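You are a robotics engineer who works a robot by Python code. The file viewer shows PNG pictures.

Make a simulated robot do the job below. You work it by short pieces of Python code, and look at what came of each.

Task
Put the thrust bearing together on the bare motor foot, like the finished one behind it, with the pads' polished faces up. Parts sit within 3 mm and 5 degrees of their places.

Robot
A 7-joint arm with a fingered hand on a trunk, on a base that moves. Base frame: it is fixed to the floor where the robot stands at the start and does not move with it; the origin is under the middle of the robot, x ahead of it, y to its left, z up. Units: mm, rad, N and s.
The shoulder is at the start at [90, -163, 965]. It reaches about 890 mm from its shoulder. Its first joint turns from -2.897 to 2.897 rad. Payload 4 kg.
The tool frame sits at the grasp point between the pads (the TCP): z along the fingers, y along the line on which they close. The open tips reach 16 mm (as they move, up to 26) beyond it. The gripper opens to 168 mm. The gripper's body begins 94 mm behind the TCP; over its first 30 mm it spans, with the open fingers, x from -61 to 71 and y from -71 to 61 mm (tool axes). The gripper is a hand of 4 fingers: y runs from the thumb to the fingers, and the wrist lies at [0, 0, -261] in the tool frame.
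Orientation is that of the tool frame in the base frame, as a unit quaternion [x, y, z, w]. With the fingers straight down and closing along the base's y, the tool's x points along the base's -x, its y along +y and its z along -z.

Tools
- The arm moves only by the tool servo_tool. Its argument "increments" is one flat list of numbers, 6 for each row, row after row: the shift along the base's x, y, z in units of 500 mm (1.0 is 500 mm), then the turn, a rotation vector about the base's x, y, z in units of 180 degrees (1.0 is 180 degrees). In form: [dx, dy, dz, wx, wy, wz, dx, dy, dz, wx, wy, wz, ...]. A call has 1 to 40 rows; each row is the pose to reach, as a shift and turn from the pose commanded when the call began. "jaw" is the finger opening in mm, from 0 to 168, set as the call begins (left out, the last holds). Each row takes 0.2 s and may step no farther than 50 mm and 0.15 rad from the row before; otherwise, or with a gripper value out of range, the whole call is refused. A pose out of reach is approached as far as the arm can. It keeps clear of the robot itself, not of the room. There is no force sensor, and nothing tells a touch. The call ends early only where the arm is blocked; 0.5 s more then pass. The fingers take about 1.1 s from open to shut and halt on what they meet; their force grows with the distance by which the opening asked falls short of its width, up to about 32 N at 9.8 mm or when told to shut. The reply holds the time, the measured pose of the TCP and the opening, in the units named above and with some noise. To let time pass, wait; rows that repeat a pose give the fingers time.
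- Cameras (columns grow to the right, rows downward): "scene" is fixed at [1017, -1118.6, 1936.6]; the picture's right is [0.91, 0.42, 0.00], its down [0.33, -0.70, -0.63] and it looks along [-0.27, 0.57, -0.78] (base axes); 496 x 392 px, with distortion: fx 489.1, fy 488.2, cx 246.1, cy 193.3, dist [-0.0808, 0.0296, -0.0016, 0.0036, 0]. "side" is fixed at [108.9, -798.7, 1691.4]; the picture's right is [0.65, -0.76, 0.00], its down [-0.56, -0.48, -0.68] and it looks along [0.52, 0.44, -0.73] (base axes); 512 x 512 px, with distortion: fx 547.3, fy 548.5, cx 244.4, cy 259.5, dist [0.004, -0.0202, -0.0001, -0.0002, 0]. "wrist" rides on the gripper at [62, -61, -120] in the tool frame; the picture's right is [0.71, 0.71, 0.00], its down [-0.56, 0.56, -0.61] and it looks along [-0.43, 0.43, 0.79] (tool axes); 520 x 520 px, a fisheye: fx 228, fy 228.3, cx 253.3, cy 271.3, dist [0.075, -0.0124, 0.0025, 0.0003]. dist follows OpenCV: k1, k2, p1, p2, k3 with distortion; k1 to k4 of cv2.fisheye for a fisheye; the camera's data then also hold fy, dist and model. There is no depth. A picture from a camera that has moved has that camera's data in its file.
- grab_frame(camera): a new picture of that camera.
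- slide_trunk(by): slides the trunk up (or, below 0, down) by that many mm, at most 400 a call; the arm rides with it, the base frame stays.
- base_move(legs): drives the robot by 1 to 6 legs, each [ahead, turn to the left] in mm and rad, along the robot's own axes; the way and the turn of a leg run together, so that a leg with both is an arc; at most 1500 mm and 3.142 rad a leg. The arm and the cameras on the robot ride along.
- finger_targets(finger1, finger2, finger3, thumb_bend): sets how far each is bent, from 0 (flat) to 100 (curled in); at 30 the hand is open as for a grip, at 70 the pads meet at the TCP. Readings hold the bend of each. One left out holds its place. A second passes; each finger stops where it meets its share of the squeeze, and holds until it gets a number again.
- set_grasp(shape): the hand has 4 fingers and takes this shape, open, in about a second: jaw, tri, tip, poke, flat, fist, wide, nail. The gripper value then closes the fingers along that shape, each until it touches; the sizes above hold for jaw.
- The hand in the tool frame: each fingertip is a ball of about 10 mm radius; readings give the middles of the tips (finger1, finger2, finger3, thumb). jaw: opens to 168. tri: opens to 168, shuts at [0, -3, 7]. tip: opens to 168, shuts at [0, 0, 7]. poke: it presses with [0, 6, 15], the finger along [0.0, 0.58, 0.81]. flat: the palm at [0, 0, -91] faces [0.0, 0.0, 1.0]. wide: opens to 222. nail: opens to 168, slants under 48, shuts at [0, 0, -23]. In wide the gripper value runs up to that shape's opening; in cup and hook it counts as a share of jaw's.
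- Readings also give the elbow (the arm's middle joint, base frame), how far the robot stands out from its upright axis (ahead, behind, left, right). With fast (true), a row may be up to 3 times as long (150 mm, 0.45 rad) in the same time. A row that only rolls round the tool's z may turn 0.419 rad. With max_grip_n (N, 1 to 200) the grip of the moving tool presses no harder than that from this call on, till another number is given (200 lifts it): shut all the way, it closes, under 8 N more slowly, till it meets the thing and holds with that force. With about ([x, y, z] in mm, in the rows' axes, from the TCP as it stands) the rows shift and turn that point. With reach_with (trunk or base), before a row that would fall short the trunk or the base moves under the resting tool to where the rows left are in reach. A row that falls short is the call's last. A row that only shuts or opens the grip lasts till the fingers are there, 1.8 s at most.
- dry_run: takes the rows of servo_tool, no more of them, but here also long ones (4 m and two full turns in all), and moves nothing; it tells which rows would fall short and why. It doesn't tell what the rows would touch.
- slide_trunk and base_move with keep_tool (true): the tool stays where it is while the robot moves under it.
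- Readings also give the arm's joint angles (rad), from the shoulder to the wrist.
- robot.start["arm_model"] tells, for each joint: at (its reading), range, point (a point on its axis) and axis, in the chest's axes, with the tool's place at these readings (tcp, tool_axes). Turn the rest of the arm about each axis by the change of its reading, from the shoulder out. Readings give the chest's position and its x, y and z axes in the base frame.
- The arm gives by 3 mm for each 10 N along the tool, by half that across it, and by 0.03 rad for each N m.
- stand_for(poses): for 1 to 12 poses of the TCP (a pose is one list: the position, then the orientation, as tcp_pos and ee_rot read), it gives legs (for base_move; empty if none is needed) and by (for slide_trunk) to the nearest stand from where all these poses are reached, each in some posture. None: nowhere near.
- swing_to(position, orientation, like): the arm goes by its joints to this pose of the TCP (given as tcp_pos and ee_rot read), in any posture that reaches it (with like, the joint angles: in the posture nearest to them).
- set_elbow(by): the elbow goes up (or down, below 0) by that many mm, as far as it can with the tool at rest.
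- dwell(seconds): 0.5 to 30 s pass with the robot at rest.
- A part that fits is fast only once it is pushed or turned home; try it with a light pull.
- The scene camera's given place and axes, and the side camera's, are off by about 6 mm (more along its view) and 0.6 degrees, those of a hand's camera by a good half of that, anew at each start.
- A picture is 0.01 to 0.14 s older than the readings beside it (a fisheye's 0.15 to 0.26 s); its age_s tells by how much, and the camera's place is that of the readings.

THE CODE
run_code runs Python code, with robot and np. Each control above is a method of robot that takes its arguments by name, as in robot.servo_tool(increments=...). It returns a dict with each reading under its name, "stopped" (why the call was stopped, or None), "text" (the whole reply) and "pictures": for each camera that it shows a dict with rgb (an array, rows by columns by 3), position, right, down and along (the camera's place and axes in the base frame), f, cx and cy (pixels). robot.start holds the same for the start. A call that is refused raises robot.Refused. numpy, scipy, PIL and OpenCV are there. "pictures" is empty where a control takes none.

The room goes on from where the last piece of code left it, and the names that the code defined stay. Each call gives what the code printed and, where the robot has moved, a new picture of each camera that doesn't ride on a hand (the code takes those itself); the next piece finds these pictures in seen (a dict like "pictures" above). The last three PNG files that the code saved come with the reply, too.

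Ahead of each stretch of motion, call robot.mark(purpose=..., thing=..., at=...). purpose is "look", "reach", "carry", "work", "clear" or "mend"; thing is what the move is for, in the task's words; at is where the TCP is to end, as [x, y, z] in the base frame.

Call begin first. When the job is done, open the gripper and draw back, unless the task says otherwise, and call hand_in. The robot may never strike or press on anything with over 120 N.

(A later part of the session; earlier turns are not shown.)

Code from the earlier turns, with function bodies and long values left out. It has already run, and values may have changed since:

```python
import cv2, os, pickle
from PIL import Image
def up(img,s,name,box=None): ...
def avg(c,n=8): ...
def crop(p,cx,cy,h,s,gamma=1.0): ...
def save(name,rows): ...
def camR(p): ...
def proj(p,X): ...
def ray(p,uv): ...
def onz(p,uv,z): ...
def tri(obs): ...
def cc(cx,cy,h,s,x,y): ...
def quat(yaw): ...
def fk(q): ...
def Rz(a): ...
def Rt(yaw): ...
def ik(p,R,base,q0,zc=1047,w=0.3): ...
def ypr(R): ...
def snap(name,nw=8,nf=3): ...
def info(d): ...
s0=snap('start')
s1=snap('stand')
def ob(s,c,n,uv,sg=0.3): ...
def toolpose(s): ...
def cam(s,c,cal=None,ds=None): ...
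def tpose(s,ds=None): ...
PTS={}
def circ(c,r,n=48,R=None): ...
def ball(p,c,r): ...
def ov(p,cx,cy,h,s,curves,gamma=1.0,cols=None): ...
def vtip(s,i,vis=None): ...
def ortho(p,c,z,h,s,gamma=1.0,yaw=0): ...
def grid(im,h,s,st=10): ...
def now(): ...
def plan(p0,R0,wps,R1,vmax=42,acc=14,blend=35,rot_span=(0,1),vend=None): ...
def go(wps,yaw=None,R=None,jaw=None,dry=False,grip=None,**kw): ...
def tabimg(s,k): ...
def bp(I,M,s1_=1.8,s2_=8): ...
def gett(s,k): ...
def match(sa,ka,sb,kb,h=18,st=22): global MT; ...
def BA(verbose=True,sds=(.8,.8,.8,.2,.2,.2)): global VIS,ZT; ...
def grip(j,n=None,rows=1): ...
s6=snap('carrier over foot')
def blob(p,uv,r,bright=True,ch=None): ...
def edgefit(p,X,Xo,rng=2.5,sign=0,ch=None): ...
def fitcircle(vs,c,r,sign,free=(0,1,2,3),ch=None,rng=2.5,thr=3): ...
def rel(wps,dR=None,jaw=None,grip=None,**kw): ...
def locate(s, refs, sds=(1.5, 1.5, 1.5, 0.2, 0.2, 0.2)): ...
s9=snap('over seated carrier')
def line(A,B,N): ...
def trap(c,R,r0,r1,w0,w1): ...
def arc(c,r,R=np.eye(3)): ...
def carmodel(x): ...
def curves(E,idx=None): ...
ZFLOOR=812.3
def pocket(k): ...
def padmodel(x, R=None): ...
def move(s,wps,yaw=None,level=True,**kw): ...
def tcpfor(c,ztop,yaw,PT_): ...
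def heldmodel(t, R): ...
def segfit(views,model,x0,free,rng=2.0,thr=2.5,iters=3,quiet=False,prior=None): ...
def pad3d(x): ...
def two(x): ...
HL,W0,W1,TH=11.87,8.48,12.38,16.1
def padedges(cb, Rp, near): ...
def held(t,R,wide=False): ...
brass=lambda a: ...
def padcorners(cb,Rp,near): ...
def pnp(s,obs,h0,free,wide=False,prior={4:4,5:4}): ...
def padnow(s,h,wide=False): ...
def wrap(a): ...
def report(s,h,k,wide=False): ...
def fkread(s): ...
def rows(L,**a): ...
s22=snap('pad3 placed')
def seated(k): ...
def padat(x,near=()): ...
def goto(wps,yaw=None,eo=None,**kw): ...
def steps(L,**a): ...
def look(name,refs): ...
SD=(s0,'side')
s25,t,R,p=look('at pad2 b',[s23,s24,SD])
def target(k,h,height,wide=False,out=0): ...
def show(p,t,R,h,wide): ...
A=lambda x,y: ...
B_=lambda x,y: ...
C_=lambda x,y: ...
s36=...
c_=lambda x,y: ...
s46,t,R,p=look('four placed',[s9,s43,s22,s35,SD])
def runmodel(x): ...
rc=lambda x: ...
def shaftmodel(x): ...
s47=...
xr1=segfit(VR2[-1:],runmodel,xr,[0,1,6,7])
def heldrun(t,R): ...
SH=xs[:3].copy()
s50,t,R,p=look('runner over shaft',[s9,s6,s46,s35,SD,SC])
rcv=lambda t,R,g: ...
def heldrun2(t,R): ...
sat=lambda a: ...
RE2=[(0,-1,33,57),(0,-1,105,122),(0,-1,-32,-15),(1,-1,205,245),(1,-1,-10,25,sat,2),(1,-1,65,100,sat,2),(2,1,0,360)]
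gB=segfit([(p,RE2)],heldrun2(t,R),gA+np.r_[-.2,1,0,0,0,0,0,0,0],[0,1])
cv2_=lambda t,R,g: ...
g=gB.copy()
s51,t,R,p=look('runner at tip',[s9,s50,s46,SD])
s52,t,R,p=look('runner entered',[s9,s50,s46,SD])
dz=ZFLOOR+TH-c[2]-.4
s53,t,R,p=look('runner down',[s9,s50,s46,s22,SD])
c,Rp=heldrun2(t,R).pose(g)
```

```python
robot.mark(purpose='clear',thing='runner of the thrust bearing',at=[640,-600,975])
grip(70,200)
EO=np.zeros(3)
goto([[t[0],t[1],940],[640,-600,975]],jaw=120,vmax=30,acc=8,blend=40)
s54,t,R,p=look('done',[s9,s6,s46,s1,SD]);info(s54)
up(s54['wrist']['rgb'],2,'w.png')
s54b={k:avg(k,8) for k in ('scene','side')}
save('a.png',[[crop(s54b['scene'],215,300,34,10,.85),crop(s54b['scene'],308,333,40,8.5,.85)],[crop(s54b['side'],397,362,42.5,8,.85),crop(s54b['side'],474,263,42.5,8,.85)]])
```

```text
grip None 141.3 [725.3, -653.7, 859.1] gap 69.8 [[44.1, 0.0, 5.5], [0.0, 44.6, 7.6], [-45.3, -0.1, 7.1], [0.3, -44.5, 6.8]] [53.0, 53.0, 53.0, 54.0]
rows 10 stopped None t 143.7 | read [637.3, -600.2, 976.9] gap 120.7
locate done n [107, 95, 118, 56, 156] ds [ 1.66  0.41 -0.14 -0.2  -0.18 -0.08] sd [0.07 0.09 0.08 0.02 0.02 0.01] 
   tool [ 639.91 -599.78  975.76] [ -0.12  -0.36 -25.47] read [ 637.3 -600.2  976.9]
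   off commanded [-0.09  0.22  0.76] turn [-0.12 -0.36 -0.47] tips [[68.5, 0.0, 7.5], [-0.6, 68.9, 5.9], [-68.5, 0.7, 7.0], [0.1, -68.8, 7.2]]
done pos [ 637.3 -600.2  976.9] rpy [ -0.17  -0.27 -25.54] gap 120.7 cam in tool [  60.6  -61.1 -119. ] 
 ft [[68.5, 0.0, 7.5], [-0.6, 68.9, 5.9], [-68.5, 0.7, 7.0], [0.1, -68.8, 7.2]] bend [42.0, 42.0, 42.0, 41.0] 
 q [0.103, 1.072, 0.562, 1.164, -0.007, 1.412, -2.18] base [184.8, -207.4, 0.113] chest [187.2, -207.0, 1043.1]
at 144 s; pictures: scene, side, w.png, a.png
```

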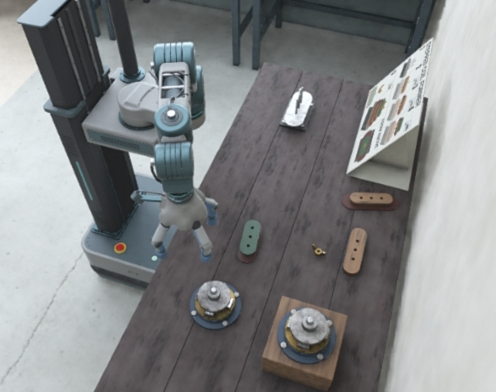

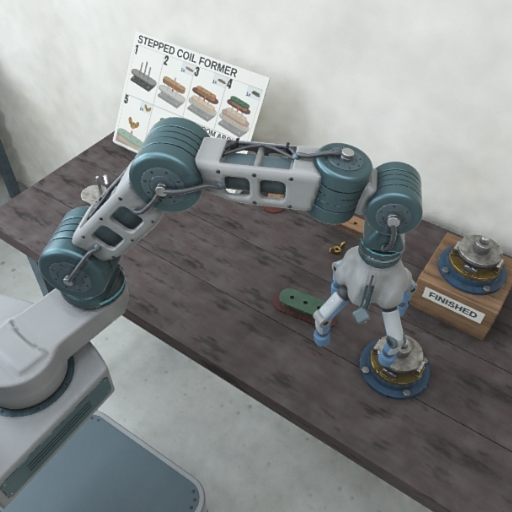

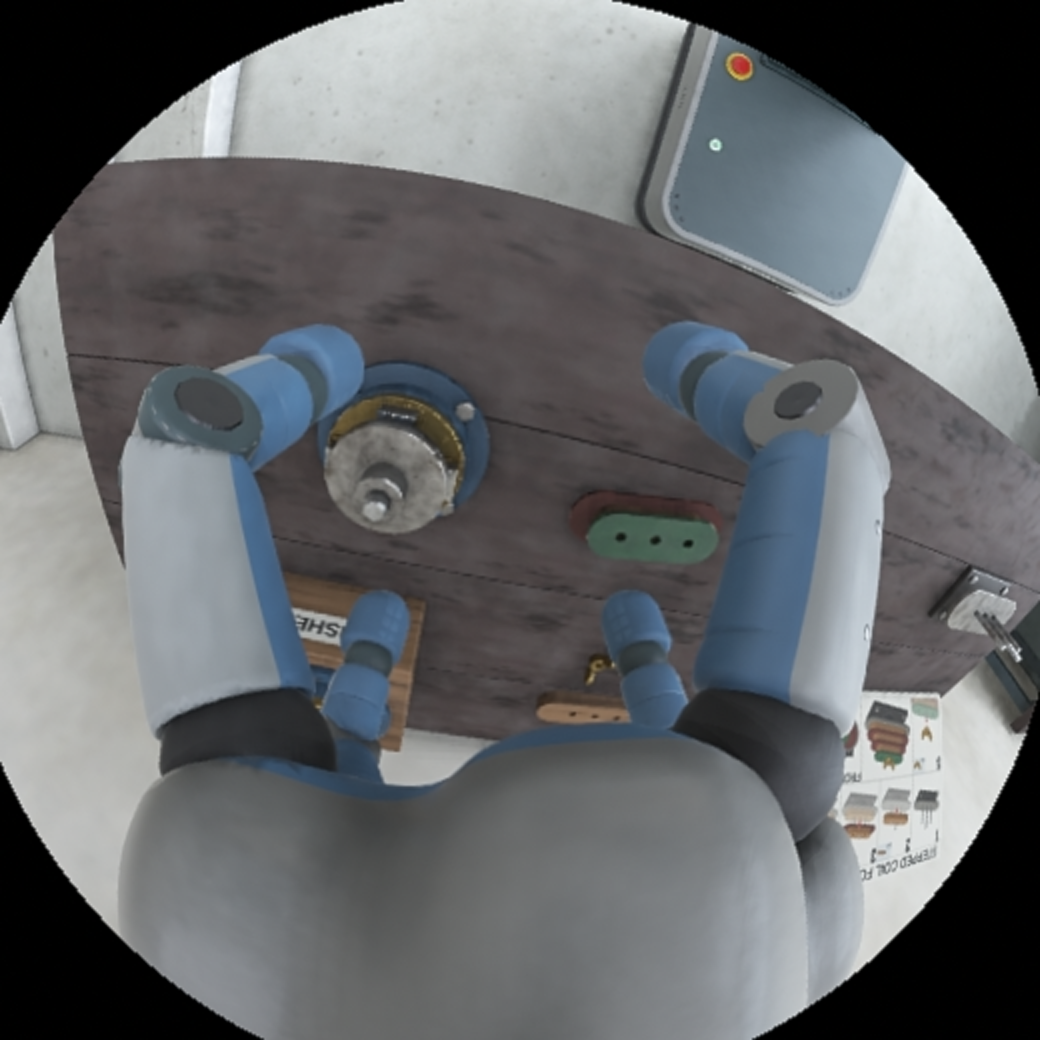

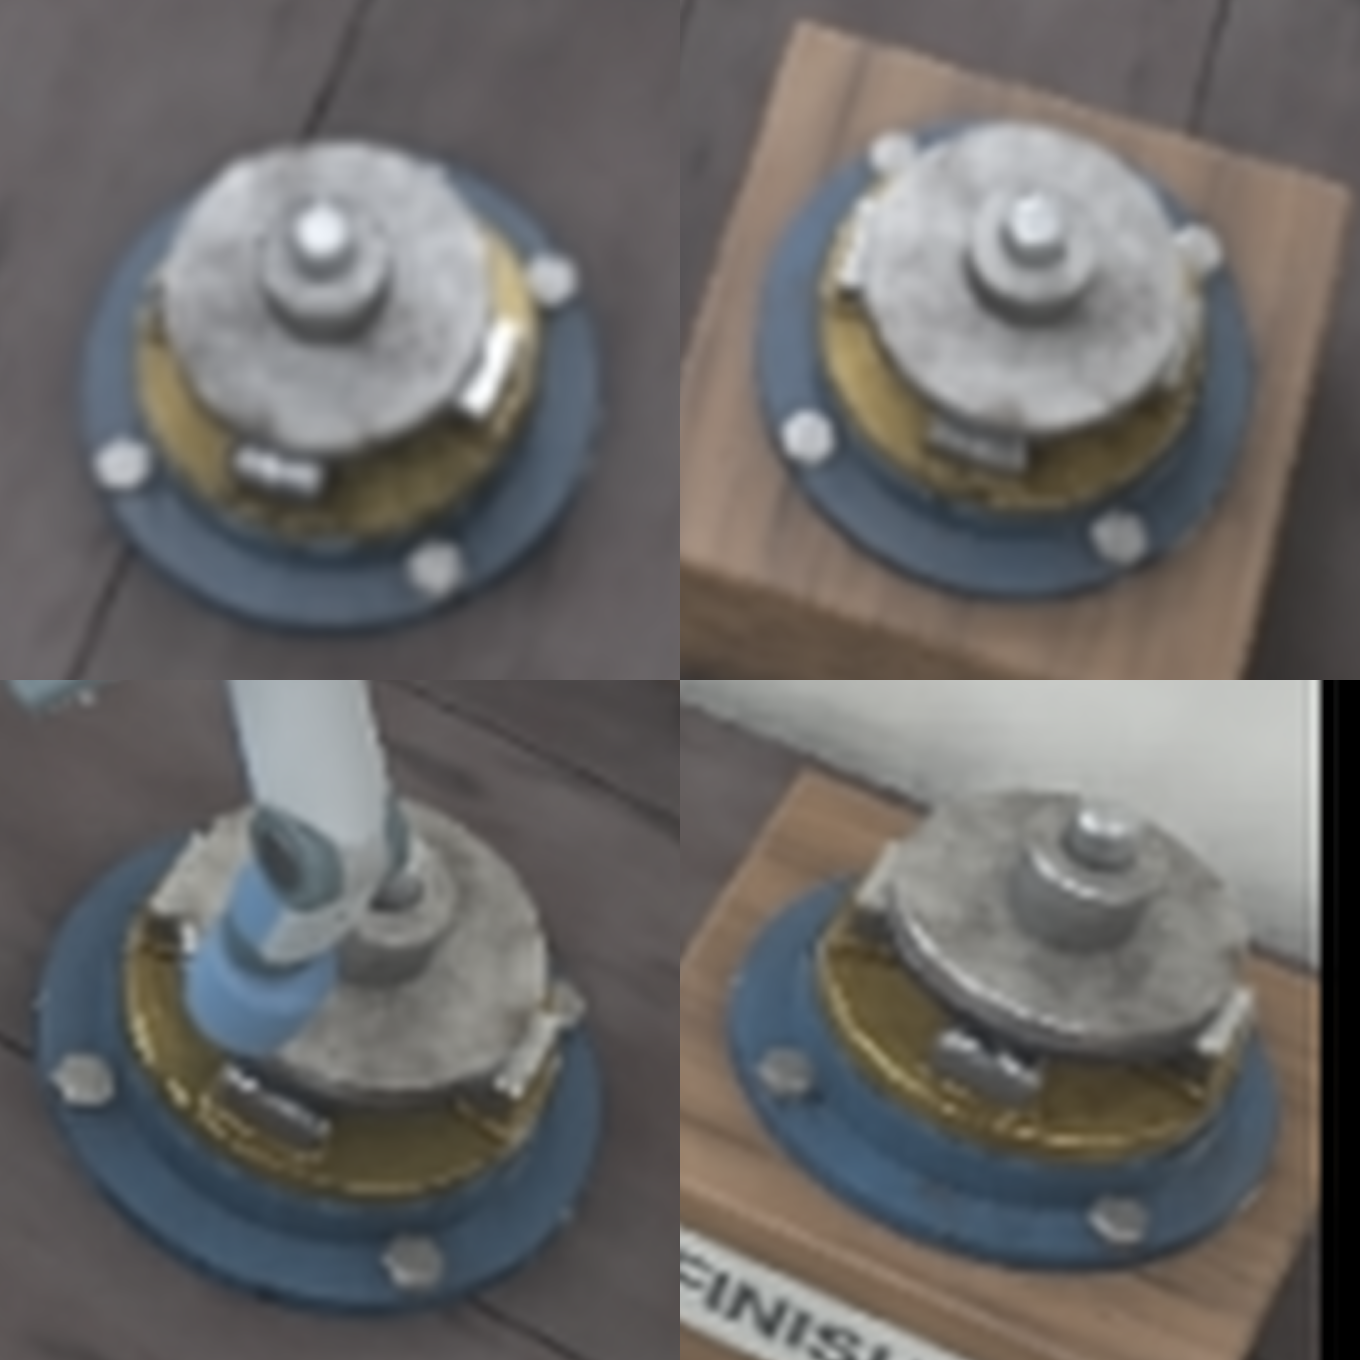

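```python
def sector(v,c,off,hw):
    a=np.degrees(np.arctan2(c[1]-v['position'][1],c[0]-v['position'][0]))+off;return a-hw,a+hw
def fitrun(vs,c,z):
    x=xr1.copy();x[:3]=[*c,z];V_=[(v,[(0,-1,*sector(v,c,180,55)),(1,-1,*sector(v,c,180,55))]) for v in vs]
    return segfit(V_,runmodel,x,[0,1,2],rng=1.5,iters=4)
vsn,vsd,vw=cam(s54,'scene'),cam(s54,'side'),cam(s54,'wrist')
a=fitrun([vsn,vw],SH[:2],828.4);print('mine: off axis',(a[:2]-SH[:2]).round(1),'shaft tip over runner underside',round(SH[2]-a[2],1))
FTP=PTS['fintop'];b=fitrun([vsn,vsd],FTP[:2],FTP[2]+1.1-45.5);print('sample: shaft tip over runner underside',round(FTP[2]+(SH[2]-PTS['shafttop'][2])-b[2],1))
cv=sum([curves(padat(seated(k)),[0]) for k in range(4)],[])
a0_=a.copy();a0_[:3]=[*SH[:2],828.4]
save('a.png',[[ov(vw,200,225,50,8,rc(a0_)[:2]+cv,.8),ov(vsn,215,300,32,12.5,rc(a0_)[:2]+cv,.8)]])
df=np.abs(s54['scene']['f32']-s0['scene']['f32']).max(2)
Image.fromarray(cv2.resize(np.clip(df*3,0,255).astype(np.uint8),None,fx=2,fy=2)).save('b.png')
```

```text
fit [ 728.49 -652.85  827.61   12.69   40.75   32.51   15.39    8.11] res [(0, 30, 0.08), (1, 11, -0.03), (0, 60, 0.01), (1, 23, -0.01)]
mine: off axis [-0.3 -0.1] shaft tip over runner underside 46.3
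fit [ 971.32 -669.28  917.4    12.69   40.75   32.51   15.39    8.11] res [(0, 36, 0.04), (1, 13, -0.12), (0, 40, 0.05), (1, 15, -0.09)]
sample: shaft tip over runner underside 44.9
at 144 s; pictures: a.png, b.png
```

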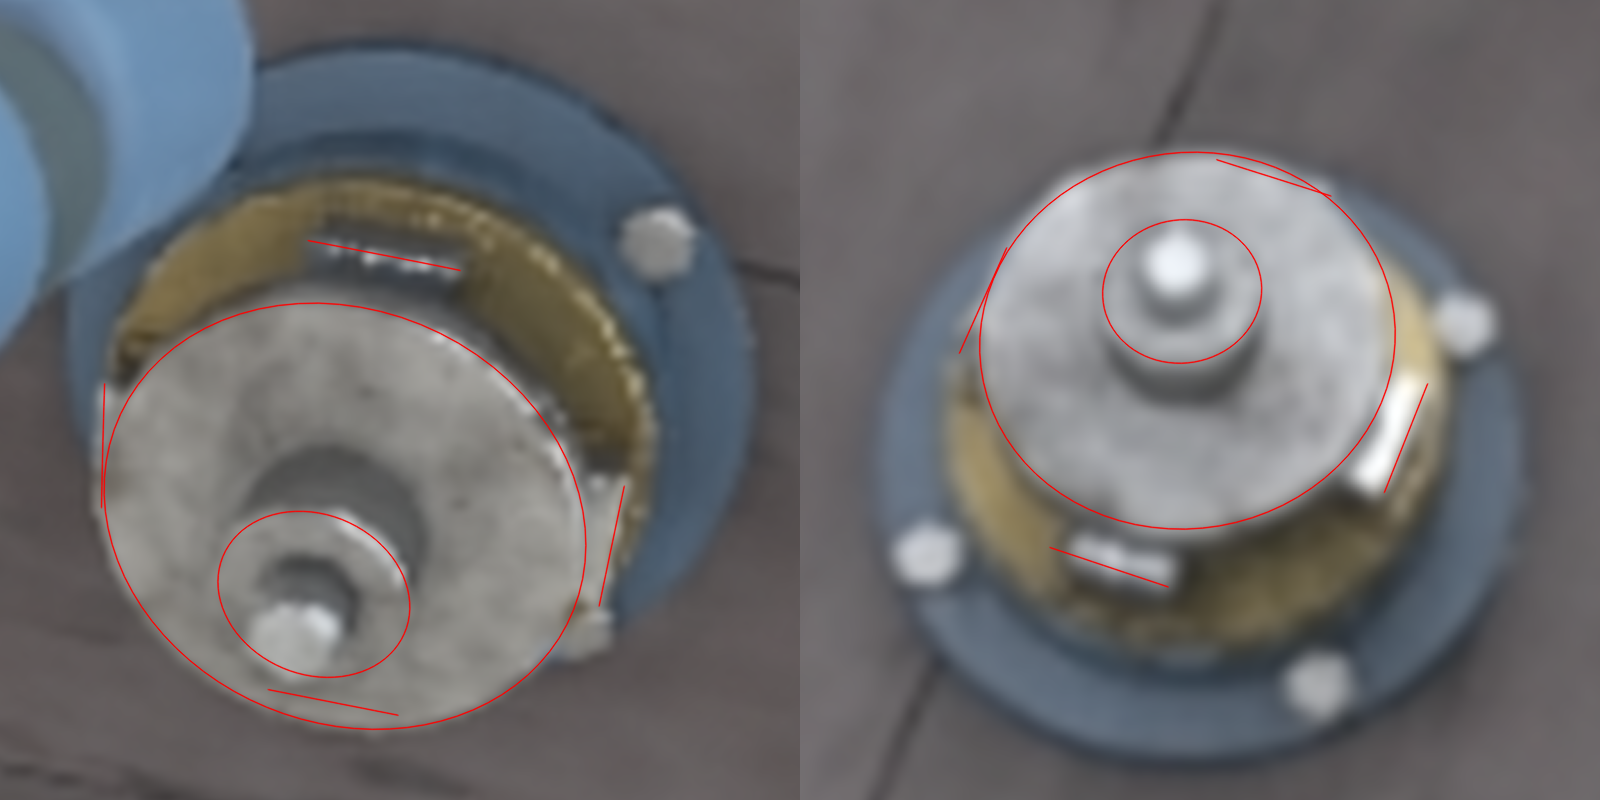

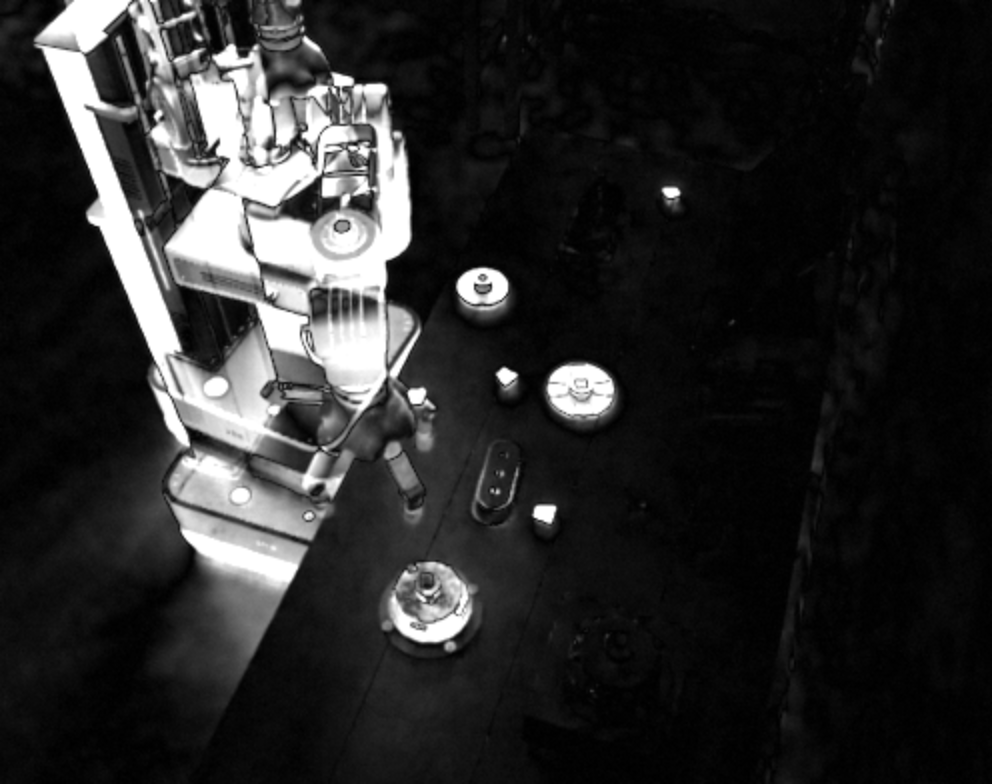

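```python
def gpos(s,k):
    v=cam(s,k);o=[]
    for n in ('g1','g2','g3'):
        u=blob(v,proj(v,PTS[n])[0],3.2 if k!='wrist' else 5.5,False,1);o.append(onz(v,[u],809)[0][:2])
    o=np.array(o);d=o[2]-o[0];return o.mean(0).round(1),round(float(np.degrees(np.arctan2(d[1],d[0]))),1)
for s in (s0,s9,s22,s25,s36,s47): print(s['name'],gpos(s,'side'),gpos(s,'scene'))
print('s6',gpos(s6,'wrist'),'end',gpos(s54,'wrist'))
```

```text
start (array([ 727.2, -440.3]), 100.4) (array([ 726.9, -440.5]), 100.4)
over seated carrier (array([ 727.2, -440.3]), 100.3) (array([ 726.9, -440.4]), 100.4)
pad3 placed (array([ 730. , -439.8]), 103.7) (array([ 729.6, -439.8]), 103.6)
at pad2 b (array([ 730. , -439.8]), 103.8) (array([ 729.7, -439.7]), 103.6)
over pad4 (array([ 730. , -439.8]), 103.8) (array([ 729.6, -439.7]), 103.7)
over runner (array([ 730. , -439.8]), 103.7) (array([ 729.6, -439.8]), 103.7)
s6 (array([ 727. , -440.3]), 100.5) end (array([ 726.6, -439.4]), 92.9)
at 144 s; pictures: none, as the robot has not moved
```

```python
o=onz(vw,[blob(vw,np.array(u)/2-.25,5,False,1) for u in [(621,537),(655,540),(688,544)]],809)[:,:2];d=o[2]-o[0]
print(o.mean(0).round(1),np.degrees(np.arctan2(d[1],d[0])).round(1),gpos(s54,'scene'))
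```

```text
[ 730.1 -439.8] 103.1 (array([ 729.6, -439.8]), 103.5)
at 144 s; pictures: none, as the robot has not moved
```

Request:
hand_in()

```text
Handed in.
```

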